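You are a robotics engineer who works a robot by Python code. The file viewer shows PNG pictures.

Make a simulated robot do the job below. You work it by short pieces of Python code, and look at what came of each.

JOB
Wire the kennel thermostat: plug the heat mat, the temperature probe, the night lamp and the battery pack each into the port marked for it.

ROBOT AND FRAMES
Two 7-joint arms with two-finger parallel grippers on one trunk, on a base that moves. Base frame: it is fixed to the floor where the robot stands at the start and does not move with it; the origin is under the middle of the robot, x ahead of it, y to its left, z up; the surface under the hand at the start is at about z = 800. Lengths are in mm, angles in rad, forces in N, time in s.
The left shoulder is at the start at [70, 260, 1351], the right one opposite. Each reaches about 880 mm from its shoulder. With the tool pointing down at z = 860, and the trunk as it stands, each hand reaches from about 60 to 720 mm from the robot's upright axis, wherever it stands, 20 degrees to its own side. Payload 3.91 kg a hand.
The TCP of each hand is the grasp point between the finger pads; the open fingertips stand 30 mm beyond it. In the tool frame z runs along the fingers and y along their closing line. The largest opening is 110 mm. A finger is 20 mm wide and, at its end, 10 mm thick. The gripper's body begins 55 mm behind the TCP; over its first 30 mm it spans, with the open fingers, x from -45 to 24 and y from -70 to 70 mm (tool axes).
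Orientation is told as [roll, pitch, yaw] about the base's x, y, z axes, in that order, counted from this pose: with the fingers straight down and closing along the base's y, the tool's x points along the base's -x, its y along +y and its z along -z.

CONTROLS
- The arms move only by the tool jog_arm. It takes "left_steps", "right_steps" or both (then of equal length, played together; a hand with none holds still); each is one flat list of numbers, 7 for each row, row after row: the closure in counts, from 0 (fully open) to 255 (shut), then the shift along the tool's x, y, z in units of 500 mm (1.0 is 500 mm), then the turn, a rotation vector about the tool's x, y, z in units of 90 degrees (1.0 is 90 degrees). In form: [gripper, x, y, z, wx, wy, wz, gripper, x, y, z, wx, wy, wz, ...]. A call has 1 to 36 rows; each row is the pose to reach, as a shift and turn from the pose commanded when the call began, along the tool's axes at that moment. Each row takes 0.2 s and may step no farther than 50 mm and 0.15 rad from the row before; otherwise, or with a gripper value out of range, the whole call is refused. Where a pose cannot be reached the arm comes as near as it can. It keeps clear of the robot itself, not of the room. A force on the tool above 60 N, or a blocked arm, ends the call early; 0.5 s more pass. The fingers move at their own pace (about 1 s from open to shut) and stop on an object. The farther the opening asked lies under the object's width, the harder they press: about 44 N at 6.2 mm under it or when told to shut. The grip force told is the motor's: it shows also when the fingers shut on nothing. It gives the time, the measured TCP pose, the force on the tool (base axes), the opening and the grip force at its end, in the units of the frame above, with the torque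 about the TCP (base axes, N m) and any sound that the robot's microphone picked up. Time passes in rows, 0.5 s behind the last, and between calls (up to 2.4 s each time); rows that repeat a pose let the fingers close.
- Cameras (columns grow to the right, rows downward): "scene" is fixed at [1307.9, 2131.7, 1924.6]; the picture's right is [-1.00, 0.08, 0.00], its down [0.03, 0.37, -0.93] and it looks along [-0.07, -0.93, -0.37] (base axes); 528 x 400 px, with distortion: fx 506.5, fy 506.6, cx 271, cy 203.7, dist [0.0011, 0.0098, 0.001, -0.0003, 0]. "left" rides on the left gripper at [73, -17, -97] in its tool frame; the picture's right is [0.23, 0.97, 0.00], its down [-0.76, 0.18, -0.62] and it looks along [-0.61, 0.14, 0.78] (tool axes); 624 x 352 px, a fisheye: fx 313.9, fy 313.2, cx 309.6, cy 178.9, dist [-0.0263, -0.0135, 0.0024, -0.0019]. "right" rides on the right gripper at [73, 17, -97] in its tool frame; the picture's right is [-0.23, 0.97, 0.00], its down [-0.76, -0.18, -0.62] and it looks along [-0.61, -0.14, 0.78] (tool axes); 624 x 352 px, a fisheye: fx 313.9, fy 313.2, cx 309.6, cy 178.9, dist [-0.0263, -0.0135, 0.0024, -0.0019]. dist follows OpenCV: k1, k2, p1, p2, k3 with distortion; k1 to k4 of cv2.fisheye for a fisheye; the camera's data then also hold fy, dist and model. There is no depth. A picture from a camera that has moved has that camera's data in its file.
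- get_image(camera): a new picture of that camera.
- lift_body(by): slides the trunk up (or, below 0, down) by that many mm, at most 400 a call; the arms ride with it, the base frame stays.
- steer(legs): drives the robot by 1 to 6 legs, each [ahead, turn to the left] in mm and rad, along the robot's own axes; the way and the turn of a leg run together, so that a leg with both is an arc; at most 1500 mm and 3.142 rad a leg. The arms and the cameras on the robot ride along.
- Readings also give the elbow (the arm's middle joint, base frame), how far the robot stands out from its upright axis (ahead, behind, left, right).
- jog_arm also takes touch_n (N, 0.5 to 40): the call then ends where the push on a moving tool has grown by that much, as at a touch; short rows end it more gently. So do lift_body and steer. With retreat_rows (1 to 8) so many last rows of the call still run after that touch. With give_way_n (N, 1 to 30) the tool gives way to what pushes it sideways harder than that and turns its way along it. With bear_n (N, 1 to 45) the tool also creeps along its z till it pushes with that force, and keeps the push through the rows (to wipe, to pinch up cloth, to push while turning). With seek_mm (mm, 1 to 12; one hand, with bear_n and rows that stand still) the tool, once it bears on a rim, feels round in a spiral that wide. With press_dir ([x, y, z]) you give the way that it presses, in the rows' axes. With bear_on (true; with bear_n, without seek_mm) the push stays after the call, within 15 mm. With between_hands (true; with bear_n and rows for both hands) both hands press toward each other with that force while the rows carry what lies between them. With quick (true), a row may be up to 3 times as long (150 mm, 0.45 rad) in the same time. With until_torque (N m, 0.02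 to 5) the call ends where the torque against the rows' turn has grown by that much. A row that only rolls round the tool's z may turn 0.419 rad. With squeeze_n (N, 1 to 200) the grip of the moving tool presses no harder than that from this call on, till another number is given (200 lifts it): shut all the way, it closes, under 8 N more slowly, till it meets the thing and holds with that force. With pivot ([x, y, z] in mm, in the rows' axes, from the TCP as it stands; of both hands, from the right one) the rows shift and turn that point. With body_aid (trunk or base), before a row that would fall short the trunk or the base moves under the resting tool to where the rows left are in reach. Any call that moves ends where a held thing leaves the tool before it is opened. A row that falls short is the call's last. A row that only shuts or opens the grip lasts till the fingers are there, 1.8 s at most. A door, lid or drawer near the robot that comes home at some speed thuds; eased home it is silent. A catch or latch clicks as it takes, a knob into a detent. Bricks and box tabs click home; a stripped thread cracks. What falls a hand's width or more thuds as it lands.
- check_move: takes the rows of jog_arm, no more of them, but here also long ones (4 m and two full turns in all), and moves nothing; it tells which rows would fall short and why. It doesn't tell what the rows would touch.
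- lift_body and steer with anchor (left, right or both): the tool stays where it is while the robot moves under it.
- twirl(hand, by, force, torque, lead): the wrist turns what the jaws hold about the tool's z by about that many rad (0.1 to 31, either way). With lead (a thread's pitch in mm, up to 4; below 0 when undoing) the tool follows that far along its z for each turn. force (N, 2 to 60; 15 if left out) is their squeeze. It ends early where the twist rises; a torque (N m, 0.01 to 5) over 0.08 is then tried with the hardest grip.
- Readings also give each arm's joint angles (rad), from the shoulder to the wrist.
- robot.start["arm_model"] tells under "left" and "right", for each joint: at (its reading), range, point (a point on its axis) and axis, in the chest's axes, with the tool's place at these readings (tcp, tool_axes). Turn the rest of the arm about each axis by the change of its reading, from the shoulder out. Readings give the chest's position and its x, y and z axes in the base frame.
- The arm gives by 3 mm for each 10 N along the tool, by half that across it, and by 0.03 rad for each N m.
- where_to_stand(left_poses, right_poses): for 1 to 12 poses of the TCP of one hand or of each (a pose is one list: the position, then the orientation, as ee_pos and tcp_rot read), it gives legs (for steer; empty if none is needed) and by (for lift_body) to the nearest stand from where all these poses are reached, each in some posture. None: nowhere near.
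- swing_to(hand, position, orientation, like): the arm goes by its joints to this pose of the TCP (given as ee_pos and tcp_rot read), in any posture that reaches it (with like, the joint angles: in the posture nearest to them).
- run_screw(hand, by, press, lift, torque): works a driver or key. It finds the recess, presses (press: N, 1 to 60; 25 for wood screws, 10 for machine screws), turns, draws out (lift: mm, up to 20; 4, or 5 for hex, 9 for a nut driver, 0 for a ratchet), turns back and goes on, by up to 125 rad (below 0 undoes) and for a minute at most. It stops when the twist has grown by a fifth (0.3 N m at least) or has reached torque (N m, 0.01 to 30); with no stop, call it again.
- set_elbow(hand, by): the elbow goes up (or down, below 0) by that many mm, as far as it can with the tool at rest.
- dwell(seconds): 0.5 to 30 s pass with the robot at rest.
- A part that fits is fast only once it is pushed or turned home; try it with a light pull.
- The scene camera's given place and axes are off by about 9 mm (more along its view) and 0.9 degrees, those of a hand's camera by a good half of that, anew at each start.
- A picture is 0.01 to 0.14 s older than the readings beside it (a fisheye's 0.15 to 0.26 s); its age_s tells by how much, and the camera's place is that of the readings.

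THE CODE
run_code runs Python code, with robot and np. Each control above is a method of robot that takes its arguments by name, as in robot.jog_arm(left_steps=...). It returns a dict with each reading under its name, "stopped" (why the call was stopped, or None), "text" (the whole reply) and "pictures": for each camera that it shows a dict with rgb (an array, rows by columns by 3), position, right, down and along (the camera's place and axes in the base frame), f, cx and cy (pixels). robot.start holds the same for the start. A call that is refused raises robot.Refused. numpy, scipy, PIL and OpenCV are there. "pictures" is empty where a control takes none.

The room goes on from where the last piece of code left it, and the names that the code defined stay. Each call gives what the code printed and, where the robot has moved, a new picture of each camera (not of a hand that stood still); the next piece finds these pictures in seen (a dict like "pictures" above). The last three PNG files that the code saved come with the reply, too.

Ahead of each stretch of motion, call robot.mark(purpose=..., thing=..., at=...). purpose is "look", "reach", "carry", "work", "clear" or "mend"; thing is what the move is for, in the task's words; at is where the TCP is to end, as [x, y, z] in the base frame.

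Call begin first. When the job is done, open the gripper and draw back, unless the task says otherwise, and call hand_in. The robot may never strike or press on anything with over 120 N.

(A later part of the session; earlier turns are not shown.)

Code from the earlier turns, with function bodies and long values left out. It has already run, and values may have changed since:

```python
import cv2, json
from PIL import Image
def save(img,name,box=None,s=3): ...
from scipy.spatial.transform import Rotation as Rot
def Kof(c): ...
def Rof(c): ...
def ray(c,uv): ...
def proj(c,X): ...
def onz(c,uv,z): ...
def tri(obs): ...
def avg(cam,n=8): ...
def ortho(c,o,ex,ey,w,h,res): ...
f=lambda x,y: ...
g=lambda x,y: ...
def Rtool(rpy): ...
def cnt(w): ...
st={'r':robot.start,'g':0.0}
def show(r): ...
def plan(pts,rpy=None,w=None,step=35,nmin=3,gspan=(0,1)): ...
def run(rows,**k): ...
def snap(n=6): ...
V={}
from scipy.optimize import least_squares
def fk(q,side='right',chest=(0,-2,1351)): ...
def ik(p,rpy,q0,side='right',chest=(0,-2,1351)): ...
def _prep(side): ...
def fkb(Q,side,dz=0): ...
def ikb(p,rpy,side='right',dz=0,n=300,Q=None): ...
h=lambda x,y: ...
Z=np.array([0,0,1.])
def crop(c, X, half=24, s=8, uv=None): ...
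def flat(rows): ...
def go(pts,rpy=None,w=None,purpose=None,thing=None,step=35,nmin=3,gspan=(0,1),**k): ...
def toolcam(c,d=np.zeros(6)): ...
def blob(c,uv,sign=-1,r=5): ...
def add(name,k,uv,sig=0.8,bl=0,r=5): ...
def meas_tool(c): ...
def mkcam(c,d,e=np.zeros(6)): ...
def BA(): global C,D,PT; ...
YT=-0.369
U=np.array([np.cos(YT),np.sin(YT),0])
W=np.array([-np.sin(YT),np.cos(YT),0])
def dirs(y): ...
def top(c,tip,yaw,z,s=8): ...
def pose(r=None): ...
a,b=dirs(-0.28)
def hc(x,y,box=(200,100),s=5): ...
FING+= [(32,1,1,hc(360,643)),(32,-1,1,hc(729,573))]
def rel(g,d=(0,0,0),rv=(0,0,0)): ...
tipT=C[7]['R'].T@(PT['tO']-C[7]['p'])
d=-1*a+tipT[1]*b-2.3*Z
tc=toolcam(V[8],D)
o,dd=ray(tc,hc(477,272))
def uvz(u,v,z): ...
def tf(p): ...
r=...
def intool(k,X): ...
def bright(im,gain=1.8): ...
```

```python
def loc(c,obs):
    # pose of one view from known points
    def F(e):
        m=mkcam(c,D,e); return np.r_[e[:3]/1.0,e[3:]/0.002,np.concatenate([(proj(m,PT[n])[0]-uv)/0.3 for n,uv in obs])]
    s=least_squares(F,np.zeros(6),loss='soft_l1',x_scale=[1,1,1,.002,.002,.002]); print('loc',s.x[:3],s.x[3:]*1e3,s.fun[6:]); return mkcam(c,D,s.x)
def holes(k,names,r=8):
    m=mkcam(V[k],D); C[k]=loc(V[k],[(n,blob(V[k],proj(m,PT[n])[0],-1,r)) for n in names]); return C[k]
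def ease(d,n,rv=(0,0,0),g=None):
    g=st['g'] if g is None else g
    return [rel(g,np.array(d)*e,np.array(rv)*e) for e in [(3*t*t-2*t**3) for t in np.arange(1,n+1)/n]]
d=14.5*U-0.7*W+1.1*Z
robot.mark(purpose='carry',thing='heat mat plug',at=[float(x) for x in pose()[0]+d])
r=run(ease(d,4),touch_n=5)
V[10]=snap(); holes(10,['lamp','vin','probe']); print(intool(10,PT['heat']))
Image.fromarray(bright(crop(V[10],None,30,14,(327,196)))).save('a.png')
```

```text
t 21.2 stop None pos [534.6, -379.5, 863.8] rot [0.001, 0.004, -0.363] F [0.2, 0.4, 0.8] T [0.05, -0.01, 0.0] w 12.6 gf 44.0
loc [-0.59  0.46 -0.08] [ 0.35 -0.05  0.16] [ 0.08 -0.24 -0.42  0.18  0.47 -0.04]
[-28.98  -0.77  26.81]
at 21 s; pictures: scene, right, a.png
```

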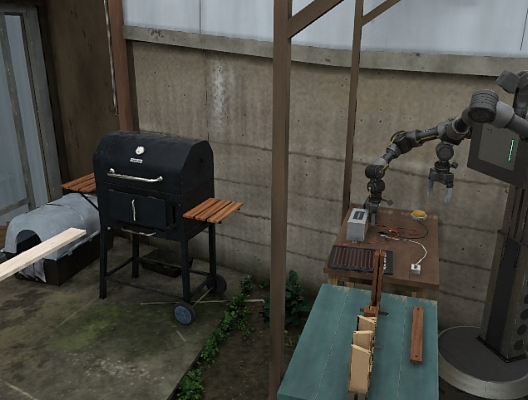

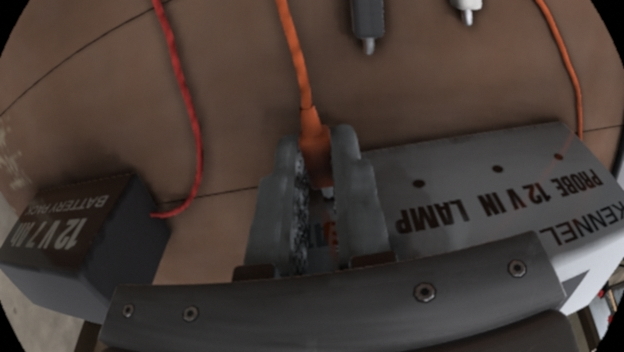

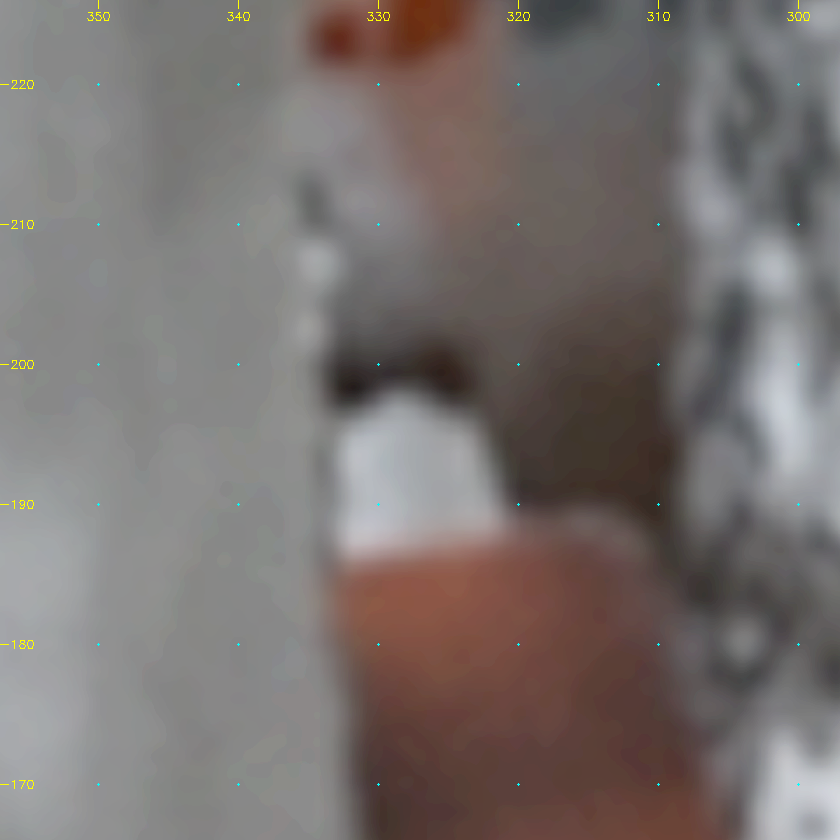

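```python
robot.mark(purpose='work',thing='heat mat plug',at=[float(x) for x in pose()[0]+12.5*U])
r=run([rel(255)]*3,bear_n=20,seek_mm=3,press_dir=[-1,0,0]); print(r['text'][r['text'].find('right_elbow'):])
V[11]=snap(); holes(11,['lamp','vin','probe']); print(intool(11,PT['heat']),tf(r['right_contact_force']))
Image.fromarray(bright(crop(V[11],None,50,9,(322,165)))).save('a.png')
```

```text
t 24.9 stop stopped in row 3 (right hand): it sank and bears again, or is held from two sides; the commanded pose is now the measured one pos [545.7, -383.7, 863.2] rot [-0.004, 0.055, -0.365] F [-5.9, 1.2, 3.4] T [-0.04, 0.0, -0.02] w 12.6 gf 43.6
right_elbow: [386.8, -474.2, 1266.2]
right joints allow a turn about the tool's z of: [0.698, -5.76]
the right tool went since the first touch: [7.2, -2.7, 0.8]
trunk travel left (down, up): [-921.0, 19.0]
robot x, y, heading: [-2.1, -0.7, 0.274]
stands out: [485.0, 284.0, 328.0, 630.0]
chest position: [-0.1, -2.1, 1411.4]
chest axes: [[0.9641, 0.2656, 0.0], [-0.2656, 0.9641, 0.0005], [0.0001, -0.0004, 1.0]]
heard: snap
stops so far: 1
stopped in row 3 (right hand): it sank and bears again, or is held from two sides; the commanded pose is now the measured one
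loc [-0.03 -0.44  1.71] [ 1.03 -0.43 -0.52] [-0.12 -0.23 -0.43  0.02  0.84  0.35]
[-17.19  -0.19  27.03] [-5.94 -1.01  3.4 ]
at 25 s; pictures: scene, right, a.png
```

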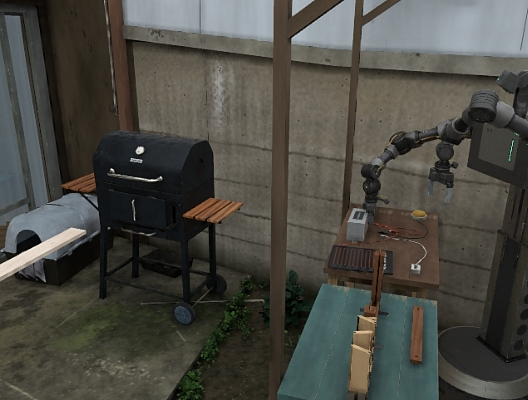

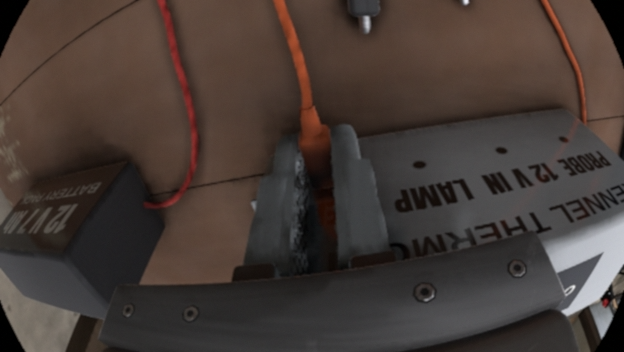

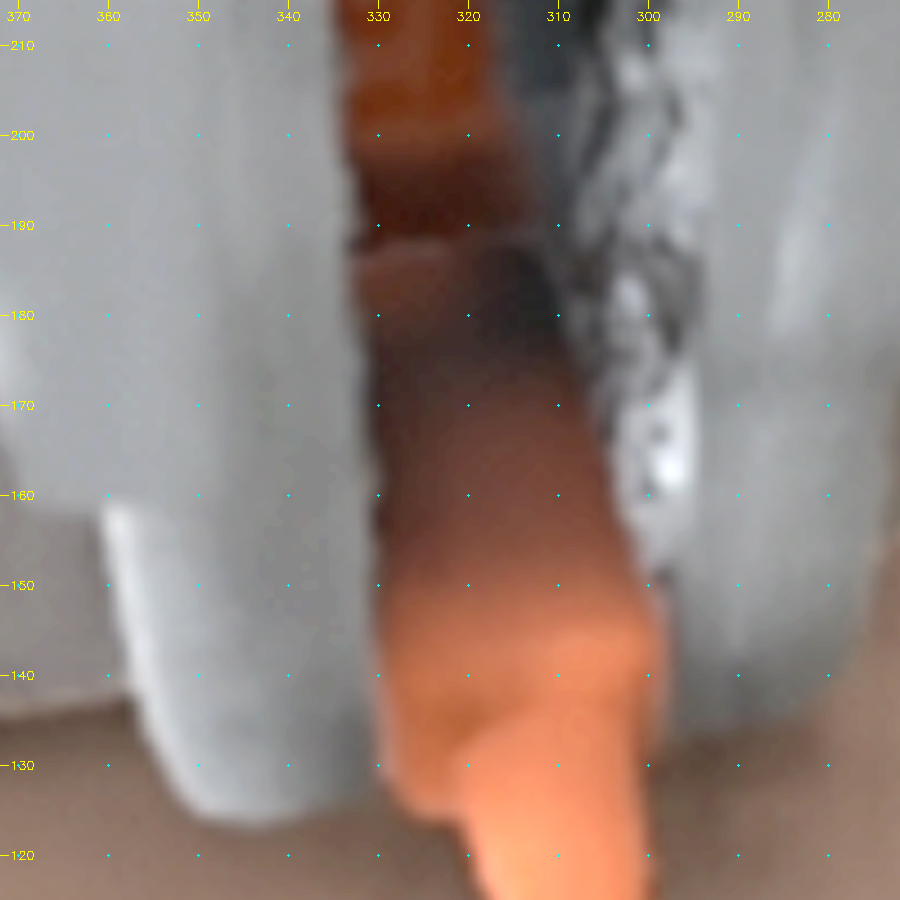

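```python
def tail(r): 
    t=r['text']; print(' | '.join(l for l in t[t.find('right_elbow'):].split('\n') if not l.startswith(('trunk','robot x','chest','stands','right joints'))))
d=-2.0*U+0.5*Z
robot.mark(purpose='work',thing='heat mat plug',at=[float(x) for x in pose()[0]+d])
r=run([rel(255,d*e) for e in (.25,.5,.75,1,1,1)],touch_n=9); tail(r)
V[12]=snap(); holes(12,['lamp','vin','probe']); print(intool(12,PT['heat']),tf(r['right_contact_force']))
Image.fromarray(bright(crop(V[12],None,50,9,(322,165)))).save('a.png')
```

```text
t 26.3 stop None pos [545.6, -383.7, 863.2] rot [-0.001, 0.052, -0.366] F [-0.9, -0.4, 1.0] T [-0.03, -0.01, -0.02] w 12.6 gf 44.9
right_elbow: [389.5, -476.9, 1263.6] | stops so far: 1
loc [ 0.19 -0.16  1.12] [ 0.3  -0.2   0.28] [ 0.07  0.11 -0.48  0.12  0.57 -0.18]
[-17.4   -0.16  27.1 ] [-0.7 -0.7  1. ]
at 26 s; pictures: scene, a.png
```

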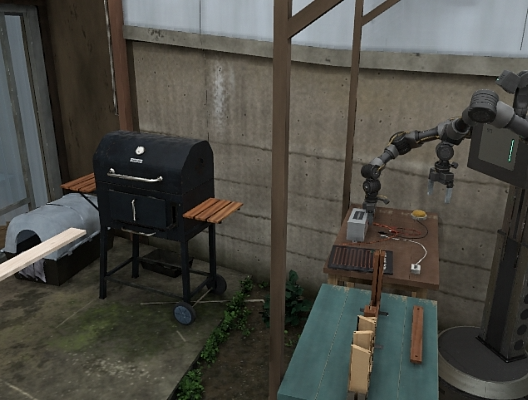

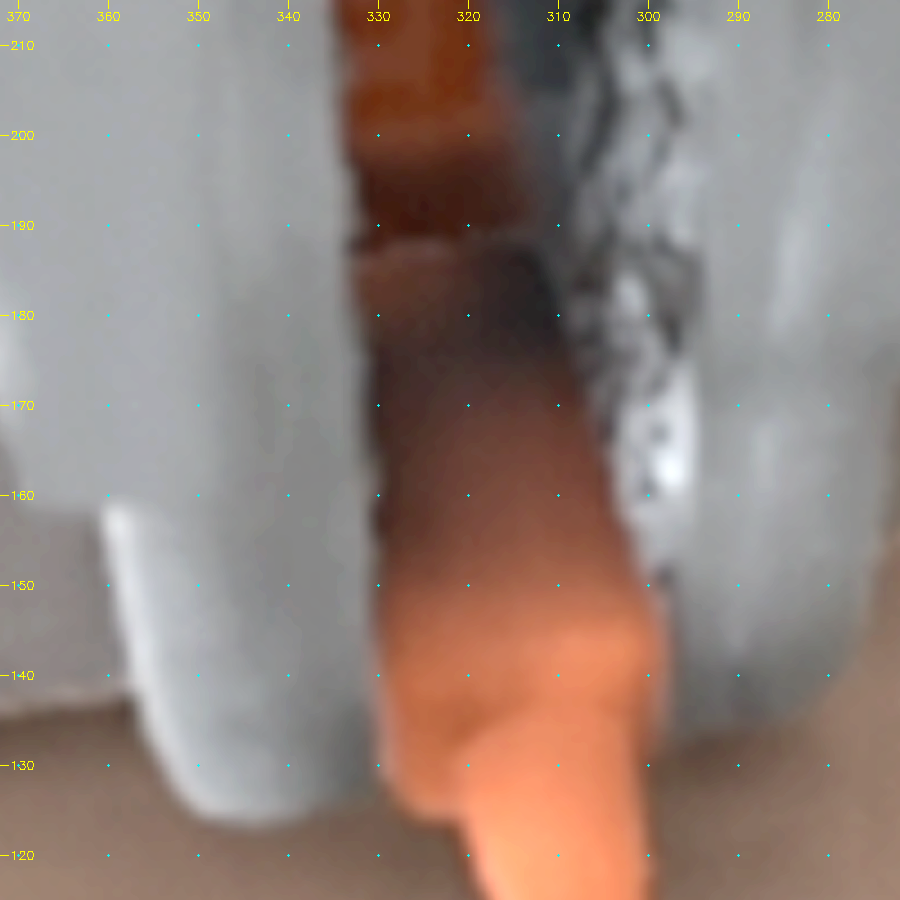

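```python
d=-1.6*U
r=run([rel(255,d*e) for e in (.33,.66,1,1,1)],touch_n=5); tail(r)
V[13]=snap(); holes(13,['lamp','vin','probe']); print(intool(13,PT['heat']),tf(r['right_contact_force']))
```

```text
t 27.5 stop None pos [545.4, -383.7, 863.1] rot [-0.002, 0.051, -0.364] F [3.8, 0.2, 2.4] T [-0.02, -0.12, 0.01] w 12.6 gf 44.2
right_elbow: [387.5, -480.2, 1263.1] | stops so far: 1
loc [ 0.71 -0.7   1.48] [ 0.6  -0.37 -0.44] [ 0.05 -0.1  -0.52  0.16  0.57  0.12]
[-17.35  -0.13  27.12] [3.47 1.56 2.4 ]
at 28 s; pictures: scene
```

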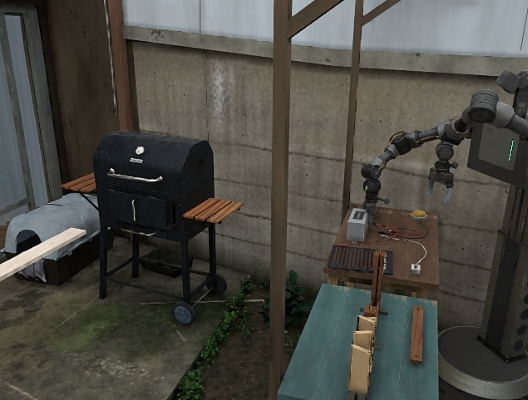

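```python
def release(thing,w=30):
    robot.mark(purpose='clear',thing=thing,at=[float(x) for x in pose()[0]])
    return run([rel(cnt(w))])
r=release('heat mat plug')
p=tf(pose()[0])
if r['right_grip_width']>25:
    r=go([uvz(p[0]-6,p[1],p[2]+26),uvz(600,-120,896),uvz(567,-73,862)],[0,0,-0.37],None,'reach','temperature probe plug',step=24)
    V[14]=snap(); save(V[14]['rgb'][::-1,::-1],'a.png',None,2.5); print(tf(pose()[0]))
```

```text
t 28.3 stop None pos [543.8, -385.2, 862.8] rot [-0.004, 0.056, -0.365] F [0.4, 0.1, 0.3] T [0.0, 0.03, 0.0] w 29.5 gf 0.1
t 30.7 stop None pos [503.6, -270.9, 861.4] rot [0.002, -0.001, -0.365] F [-0.4, -0.4, 0.9] T [0.03, 0.0, 0.01] w 29.5 gf 0.0
[567.41 -71.03 861.4 ]
at 31 s; pictures: scene, right, a.png
```

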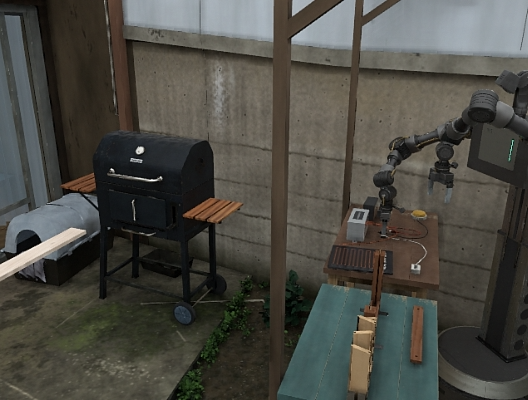

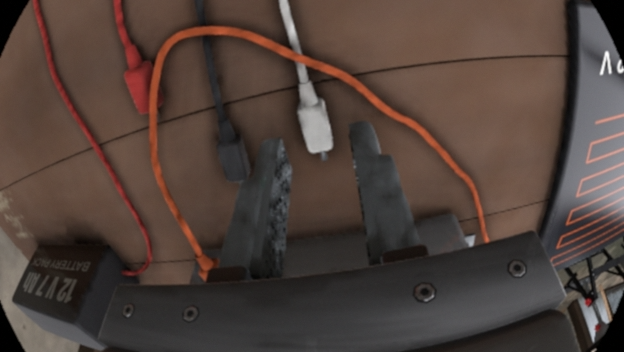

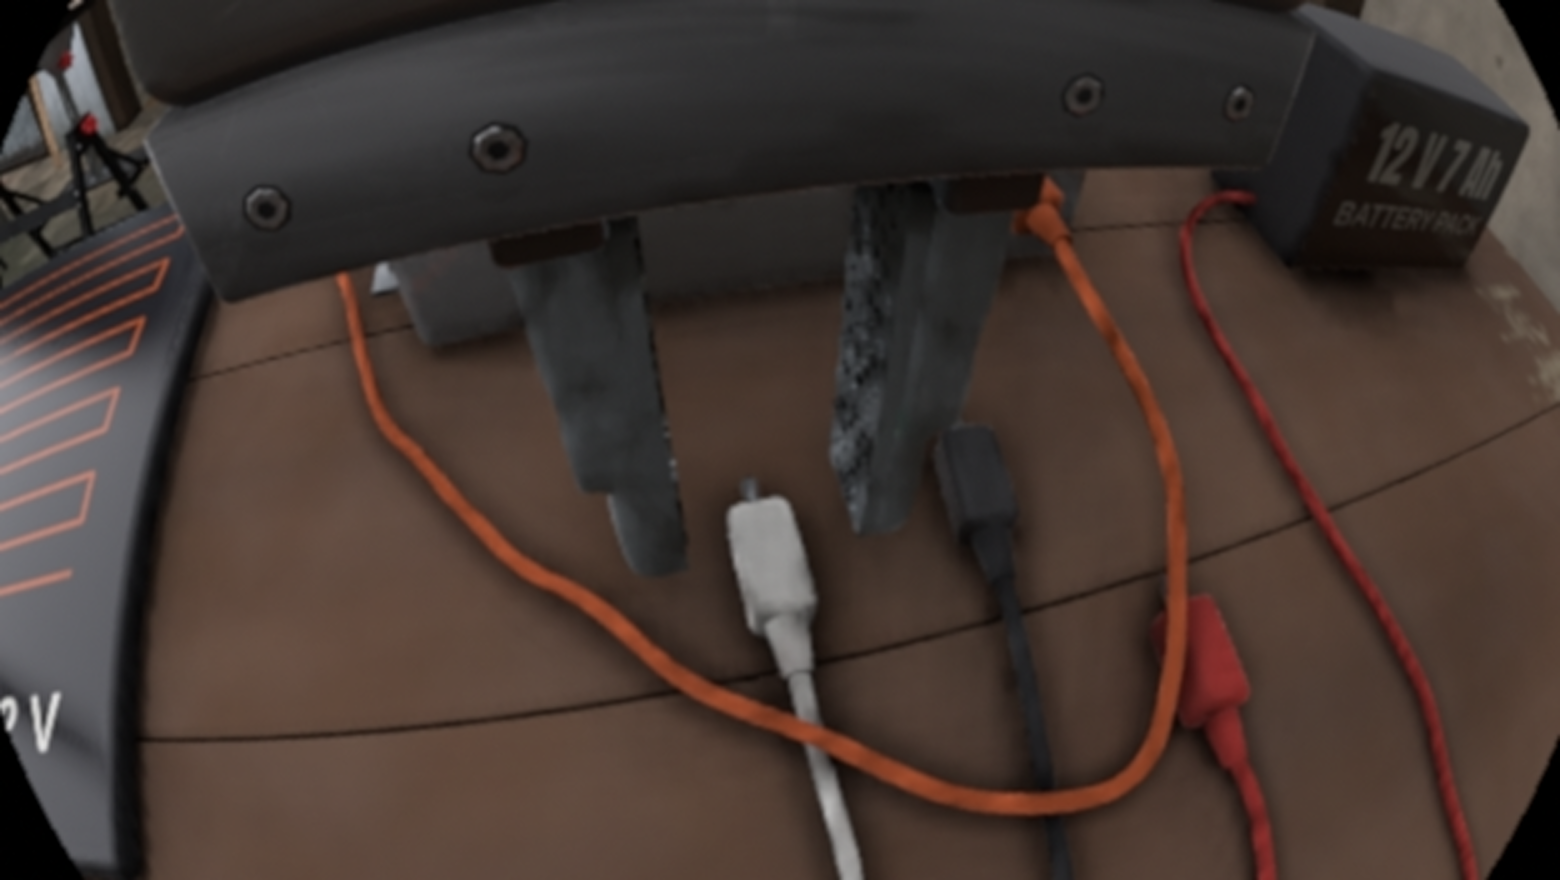

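```python
C[14]=mkcam(V[14],D)
tW=onz(C[14],h(749,477),806.4); print(tf(tW),intool(14,tW),tf(C[14]['p']))
Image.fromarray(np.hstack([top(C[14],tW,-0.37,811,12),top(C[7],PT['tO'],-0.28,811,12)])).save('a.png')
def plan_view(c,z=806,u1=690,v1=60,w=320,hh=230,s=4):
    im=ortho(c,uvz(u1,v1,z),-W,-U,w,hh,s); im=(255*(im/255.)**0.7).astype(np.uint8)
    for u in range((u1-hh)//20*20+20,u1,20):
        cv2.putText(im,str(u),(0,(u1-u)*s+4),0,0.4,(255,255,0),1)
        for v in range((v1-w)//20*20+20,v1,20): cv2.circle(im,((v1-v)*s,(u1-u)*s),1,(0,255,255),-1); cv2.putText(im,str(v),((v1-v)*s-14,12),0,0.4,(255,255,0),1)
    return im
Image.fromarray(plan_view(C[14])).save('b.png')
```

```text
[592.43 -73.46 806.4 ] [-25.11  -2.09  55.05] [567.35 -71.51 861.47]
at 31 s; pictures: a.png, b.png
```

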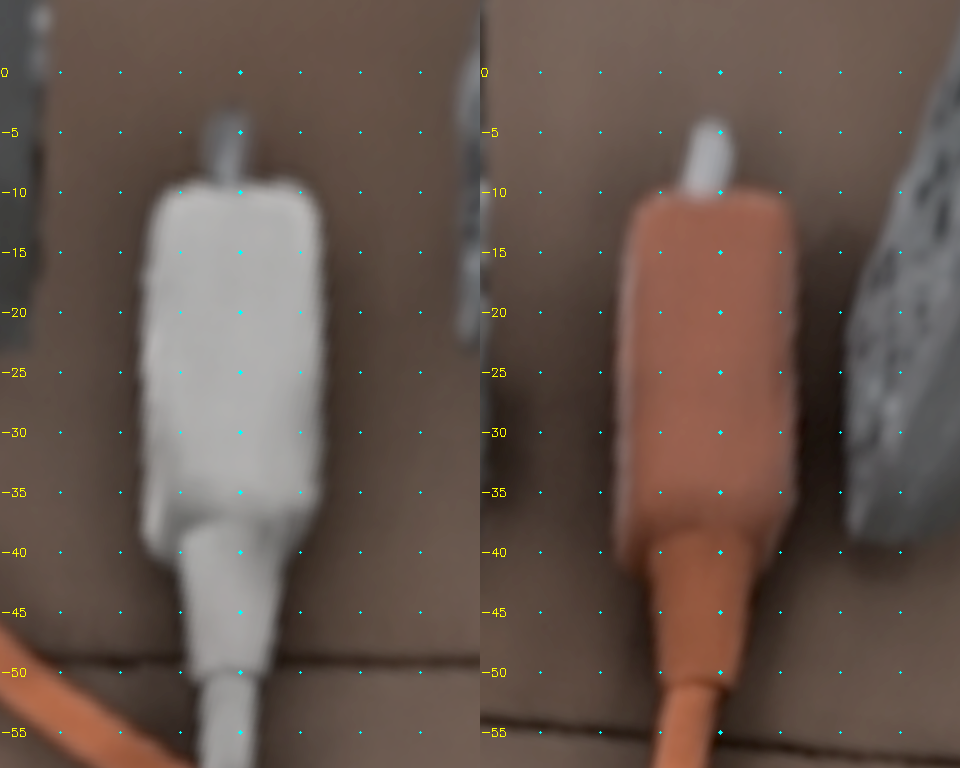

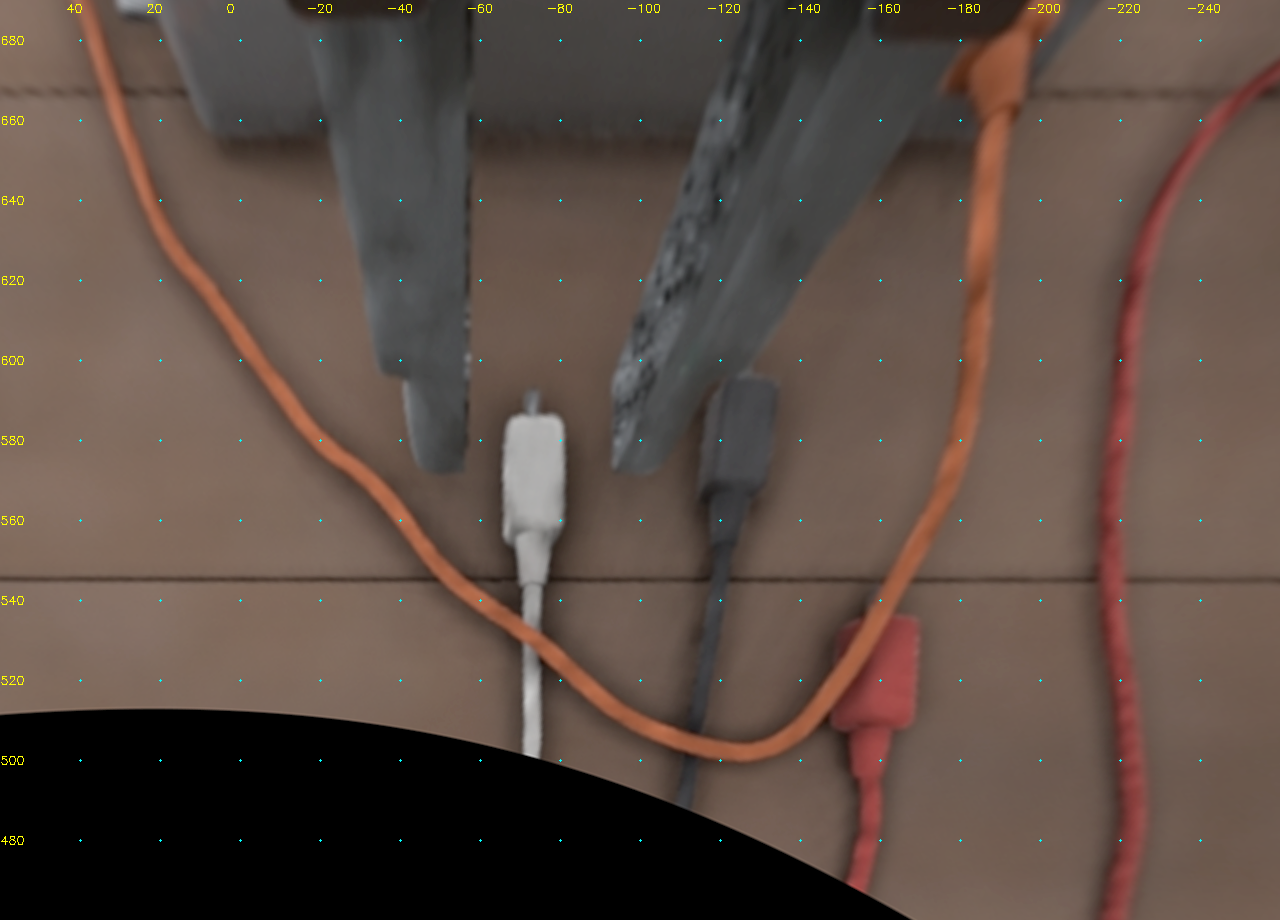

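```python
def grasp(k,tgt,yaw,thing,w=26,z=831.2):
    d=np.array([tgt[0],tgt[1],z])-C[k]['p']; rv=Rot.from_matrix(Rtool([0,0,yaw])@C[k]['R'].T).as_rotvec()
    n=max(4,int(np.ceil(abs(d[2])/7))); rows=[]
    for t in np.arange(1,n+1)/n:
        e=3*t*t-2*t**3; eh=min(1,e*1.6); rows.append(rel(cnt(w),d*np.array([eh,eh,e]),rv*eh))
    rows+=[rel(255,d,rv)]
    robot.mark(purpose='reach',thing=thing,at=[float(tgt[0]),float(tgt[1]),z]); r=run(rows); tail(r); return r
r=grasp(14,uvz(567,-73.2,0),-0.372,'temperature probe plug')
V[15]=snap(); C[15]=mkcam(V[15],D); print(tf(C[15]['p']))
Image.fromarray(np.hstack([crop(V[k],None,50,8,(322,160)) for k in (15,8)])).save('a.png')
```

```text
t 32.8 stop None pos [501.4, -272.1, 831.2] rot [0.003, -0.006, -0.374] F [0.4, -0.2, 0.2] T [0.0, -0.03, 0.0] w 13.0 gf 44.1
right_elbow: [394.2, -441.5, 1225.5] | stops so far: 1
[566.11 -72.97 832.26]
at 33 s; pictures: scene, right, a.png
```

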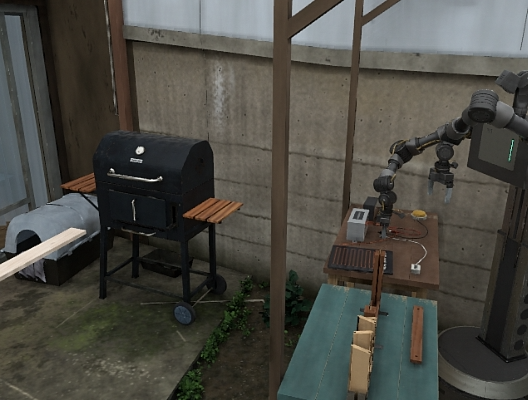

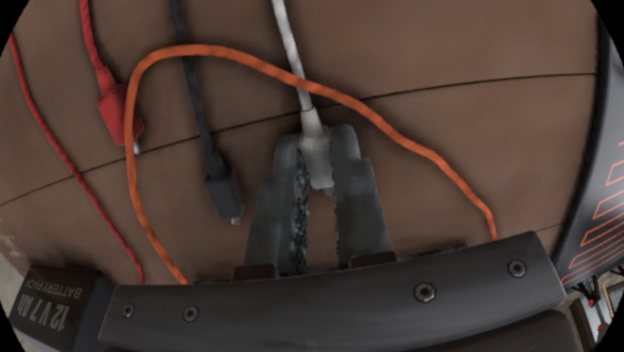

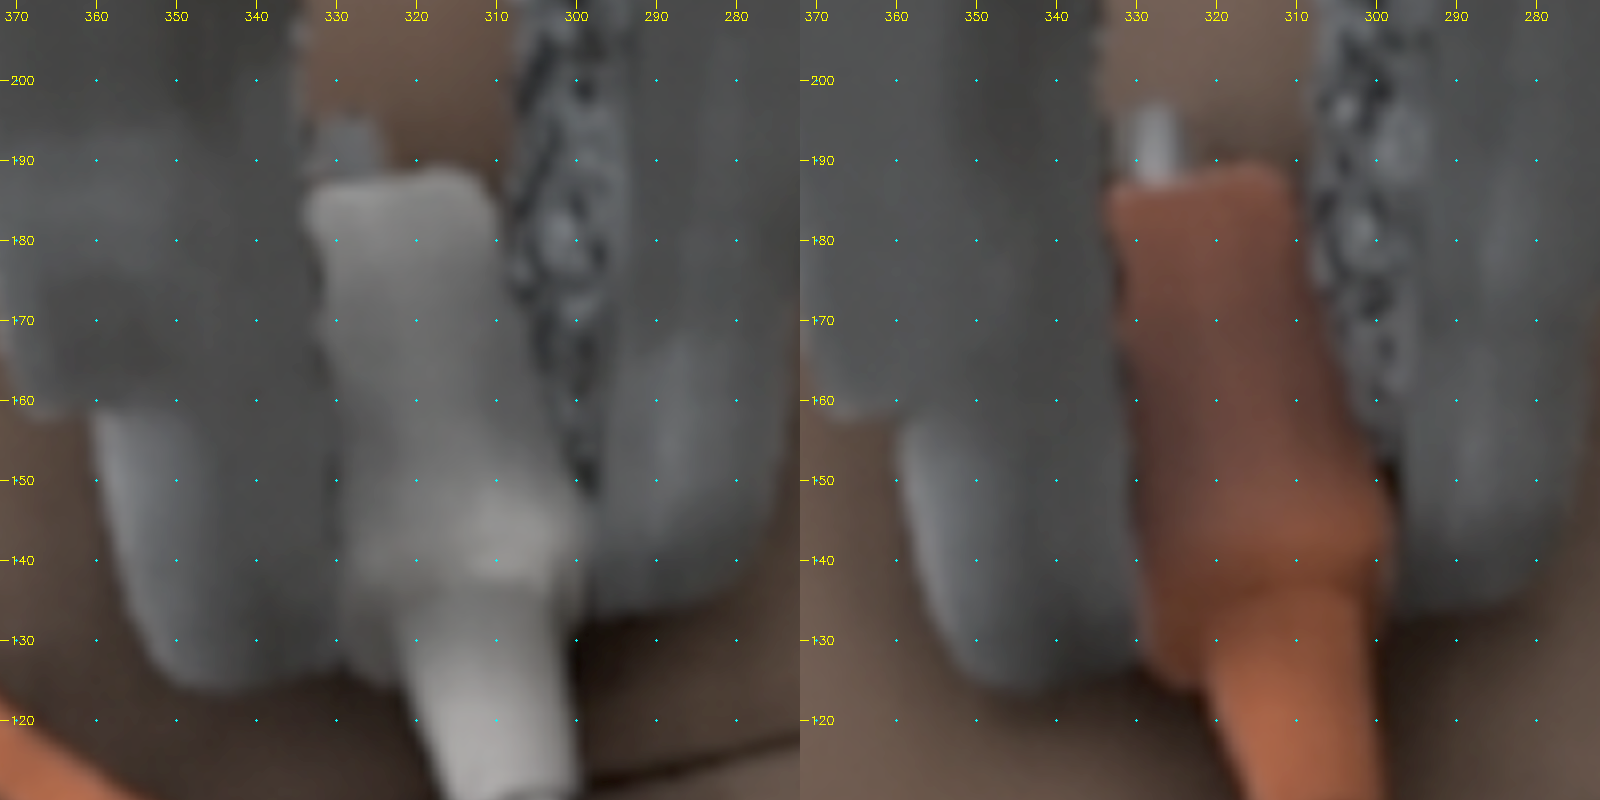

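```python
r=go([uvz(574,-71,848),uvz(598,-45,862),uvz(615,-26,864),uvz(629,-22.8,863.8)],[0.002,-0.018,YT],None,'carry','temperature probe plug',step=16)
V[16]=snap(); C[16]=mkcam(V[16],D); print(tf(C[16]['p']))
save(V[16]['rgb'][::-1,::-1],'a.png',None,2.5)
print([proj(C[16],PT[n]) for n in ('probe','vin','lamp','scrL')])
holes(16,['lamp','vin']); print(intool(16,PT['probe']))
Image.fromarray(bright(crop(V[16],None,30,14,(327,196)),1.5)).save('b.png')
```

```text
t 35.0 stop None pos [579.0, -247.8, 864.9] rot [-0.001, -0.013, -0.365] F [0.3, 0.0, -0.5] T [0.01, -0.01, 0.03] w 13.0 gf 44.3
[630.18 -21.82 864.78]
[array([[329.  , 202.82]]), array([[246.54, 215.59]]), array([[177.95, 225.06]]), array([[407.62, 203.28]])]
loc [-1.58  0.51  0.09] [-0.19  0.17 -0.41] [-0.78  0.08  0.56 -0.18]
[-34.5   -1.43  27.79]
at 35 s; pictures: scene, right, a.png, b.png
```

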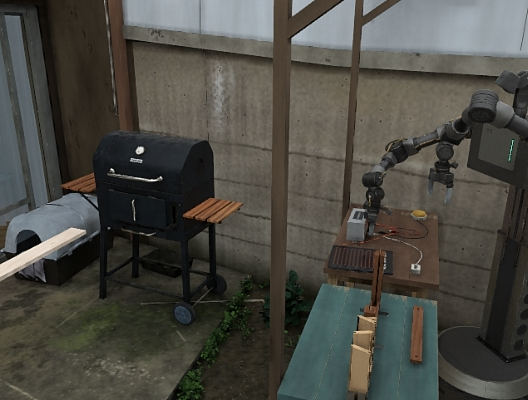

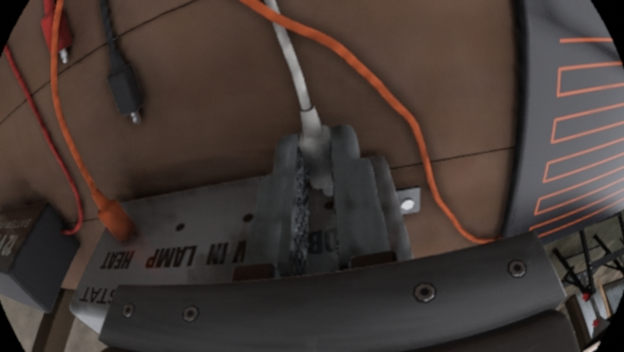

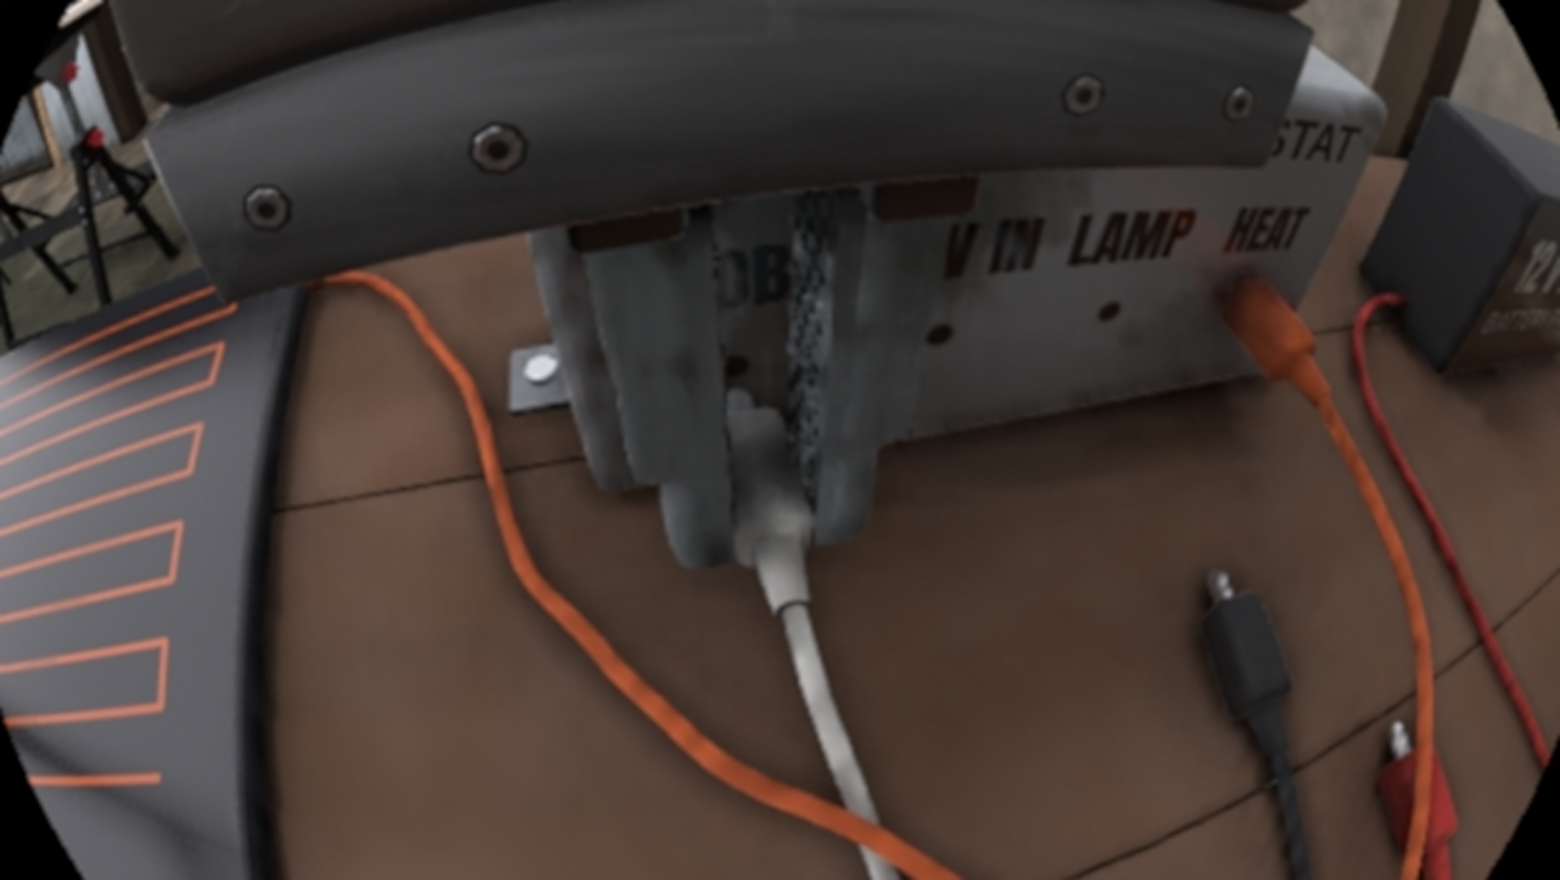

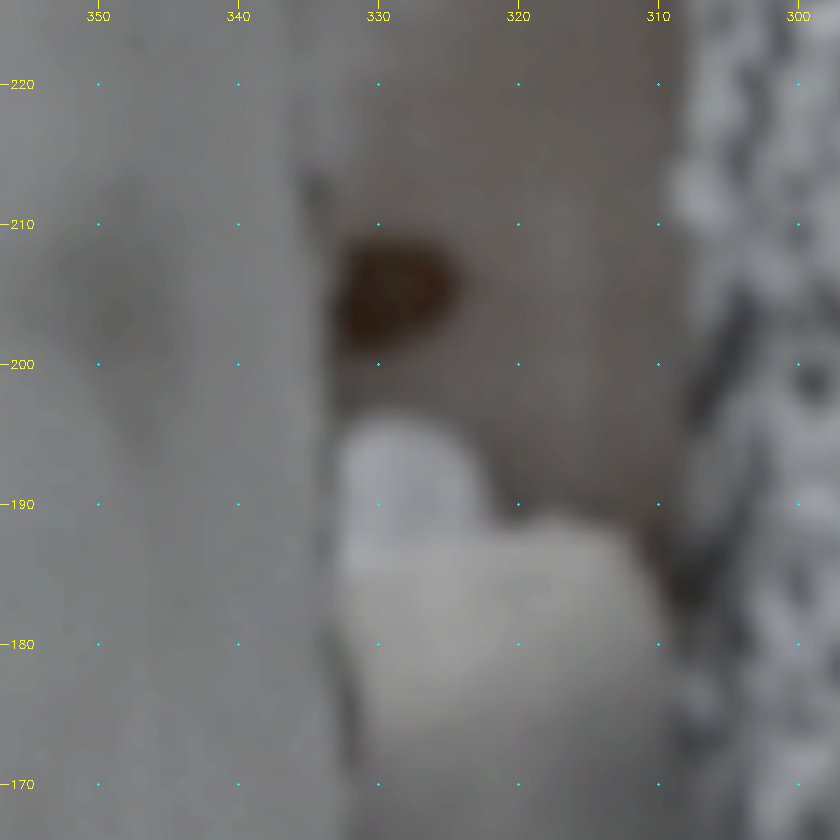

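```python
def insert(k,port,thing,others,goal=(-28,-0.5,27.0)):
    d=C[k]['R']@(intool(k,PT[port])-np.array(goal))
    robot.mark(purpose='work',thing=thing,at=[float(x) for x in pose()[0]+d+11*U])
    r=run(ease(d,3),touch_n=5); tail(r)
    V[k+1]=snap(); holes(k+1,others); hT=intool(k+1,PT[port]); print(hT)
    if np.abs(hT-goal)[1:].max()>1.6: print('off, not pressed'); return
    r=run([rel(255)]*3,bear_n=20,seek_mm=3,press_dir=[float(x) for x in pose()[1].T@U]); tail(r)
    V[k+2]=snap(); holes(k+2,others); print(intool(k+2,PT[port]),tf(r['right_contact_force']))
    Image.fromarray(bright(np.hstack([crop(V[j],None,50,8,(322,165)) for j in (k+1,k+2)]),1.4)).save('a.png')
insert(16,'probe','temperature probe plug',['lamp','vin'])
```

```text
t 36.1 stop None pos [585.0, -250.9, 863.6] rot [-0.001, -0.013, -0.365] F [-0.1, -0.7, -0.3] T [-0.01, -0.01, 0.03] w 13.0 gf 44.3
right_elbow: [434.1, -395.7, 1242.8] | stops so far: 1
loc [-0.55  0.02 -0.02] [-0.06  0.08 -0.18] [-0.18  0.01  0.1  -0.06]
[-27.19   0.04  26.58]
t 39.6 stop stopped in row 3 (right hand): it sank and bears again, or is held from two sides; the commanded pose is now the measured one pos [594.8, -255.2, 866.0] rot [-0.008, 0.05, -0.362] F [-6.8, 1.0, 3.5] T [-0.07, 0.03, -0.05] w 13.0 gf 44.1
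right_elbow: [442.3, -378.7, 1244.7] | the right tool went since the first touch: [7.6, -2.8, 1.4] | heard: snap | stops so far: 1 | stopped in row 3 (right hand): it sank and bears again, or is held from two sides; the commanded pose is now the measured one
loc [0.08 0.94 0.1 ] [ 0.17 -0.05 -0.5 ] [-0.44 -0.41  0.47  0.34]
[-18.06  -0.22  27.94] [-6.7  -1.52  3.5 ]
at 40 s; pictures: scene, right, a.png
```

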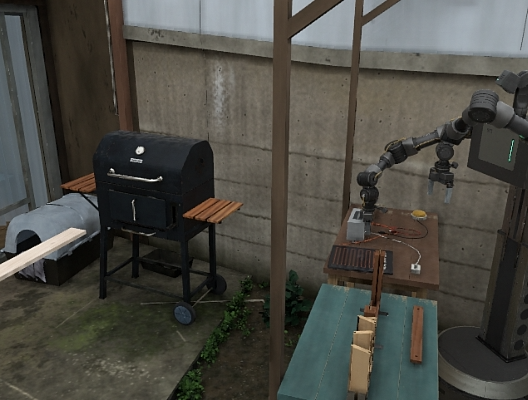

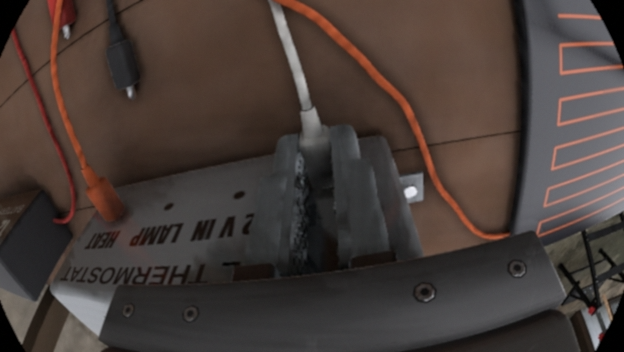

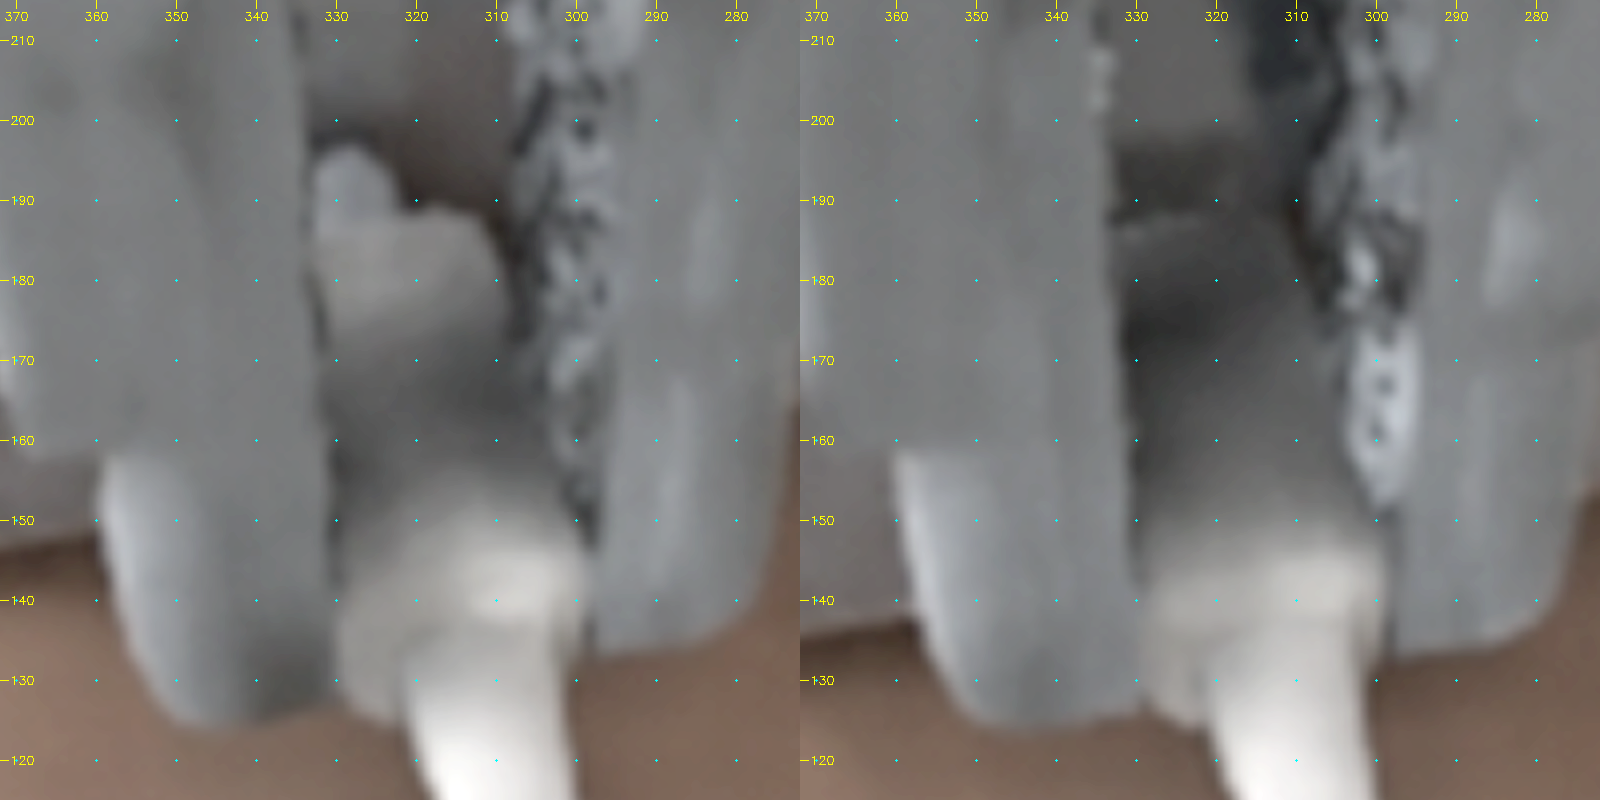

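```python
def pull(k,port,thing,others):
    F=tf(st['r']['right_contact_force']); d=-np.clip((3.0-F[0])/2.6,1,4.2)*U+np.clip(0.2*F[2],-1,1)*Z
    robot.mark(purpose='work',thing=thing,at=[float(x) for x in pose()[0]+d])
    r=run([rel(255,d*e) for e in (.3,.6,.85,1,1,1)]); tail(r)
    V[k+1]=snap(); holes(k+1,others); mv=intool(k+1,PT[port])-intool(k,PT[port]); F=tf(r['right_contact_force']); print('moved',mv,'F',F)
    return F[0]>1.5 and abs(mv[0])<0.9
ok=pull(18,'probe','temperature probe plug',['lamp','vin']); print(ok)
tB=onz(C[16],h(1214,571),806); print(tf(tB))
if ok:
    r=release('temperature probe plug',28); p=tf(pose()[0])
    a,b=dirs(-0.48); g=tB-25.5*a; g[2]=860
    r=go([uvz(p[0]-6,p[1],p[2]+26),uvz(605,-70,897),g],[0,0,-0.48],None,'reach','night lamp plug',step=24)
    V[20]=snap(); C[20]=mkcam(V[20],D); save(V[20]['rgb'][::-1,::-1],'a.png',None,2.5); print(tf(C[20]['p']))
    Image.fromarray(top(C[20],tB,-0.48,811,12)).save('b.png'); Image.fromarray(plan_view(C[20])).save('c.png')
```

```text
t 40.9 stop None pos [594.6, -255.1, 865.8] rot [-0.006, 0.04, -0.362] F [3.3, -1.6, 2.8] T [-0.08, -0.13, -0.03] w 13.0 gf 44.4
right_elbow: [441.0, -382.7, 1240.6] | stops so far: 1
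loc [ 0.29  0.45 -0.2 ] [ 0.07 -0.03  0.11] [ 0.03  0.04  0.06 -0.06]
moved [-0.14 -0.23  0.46] F [ 3.65 -0.3   2.8 ]
True
[ 603.51 -126.85  806.  ]
t 41.9 stop None pos [594.7, -255.4, 865.5] rot [-0.006, 0.04, -0.362] F [0.6, 0.2, -1.1] T [0.02, -0.02, 0.01] w 27.4 gf 0.0
t 44.4 stop None pos [494.0, -320.4, 859.7] rot [0.004, 0.007, -0.483] F [0.2, 0.7, -0.2] T [-0.01, 0.02, 0.04] w 27.4 gf 0.1
[ 575.56 -121.69  859.3 ]
at 44 s; pictures: scene, right, a.png, b.png, c.png
```

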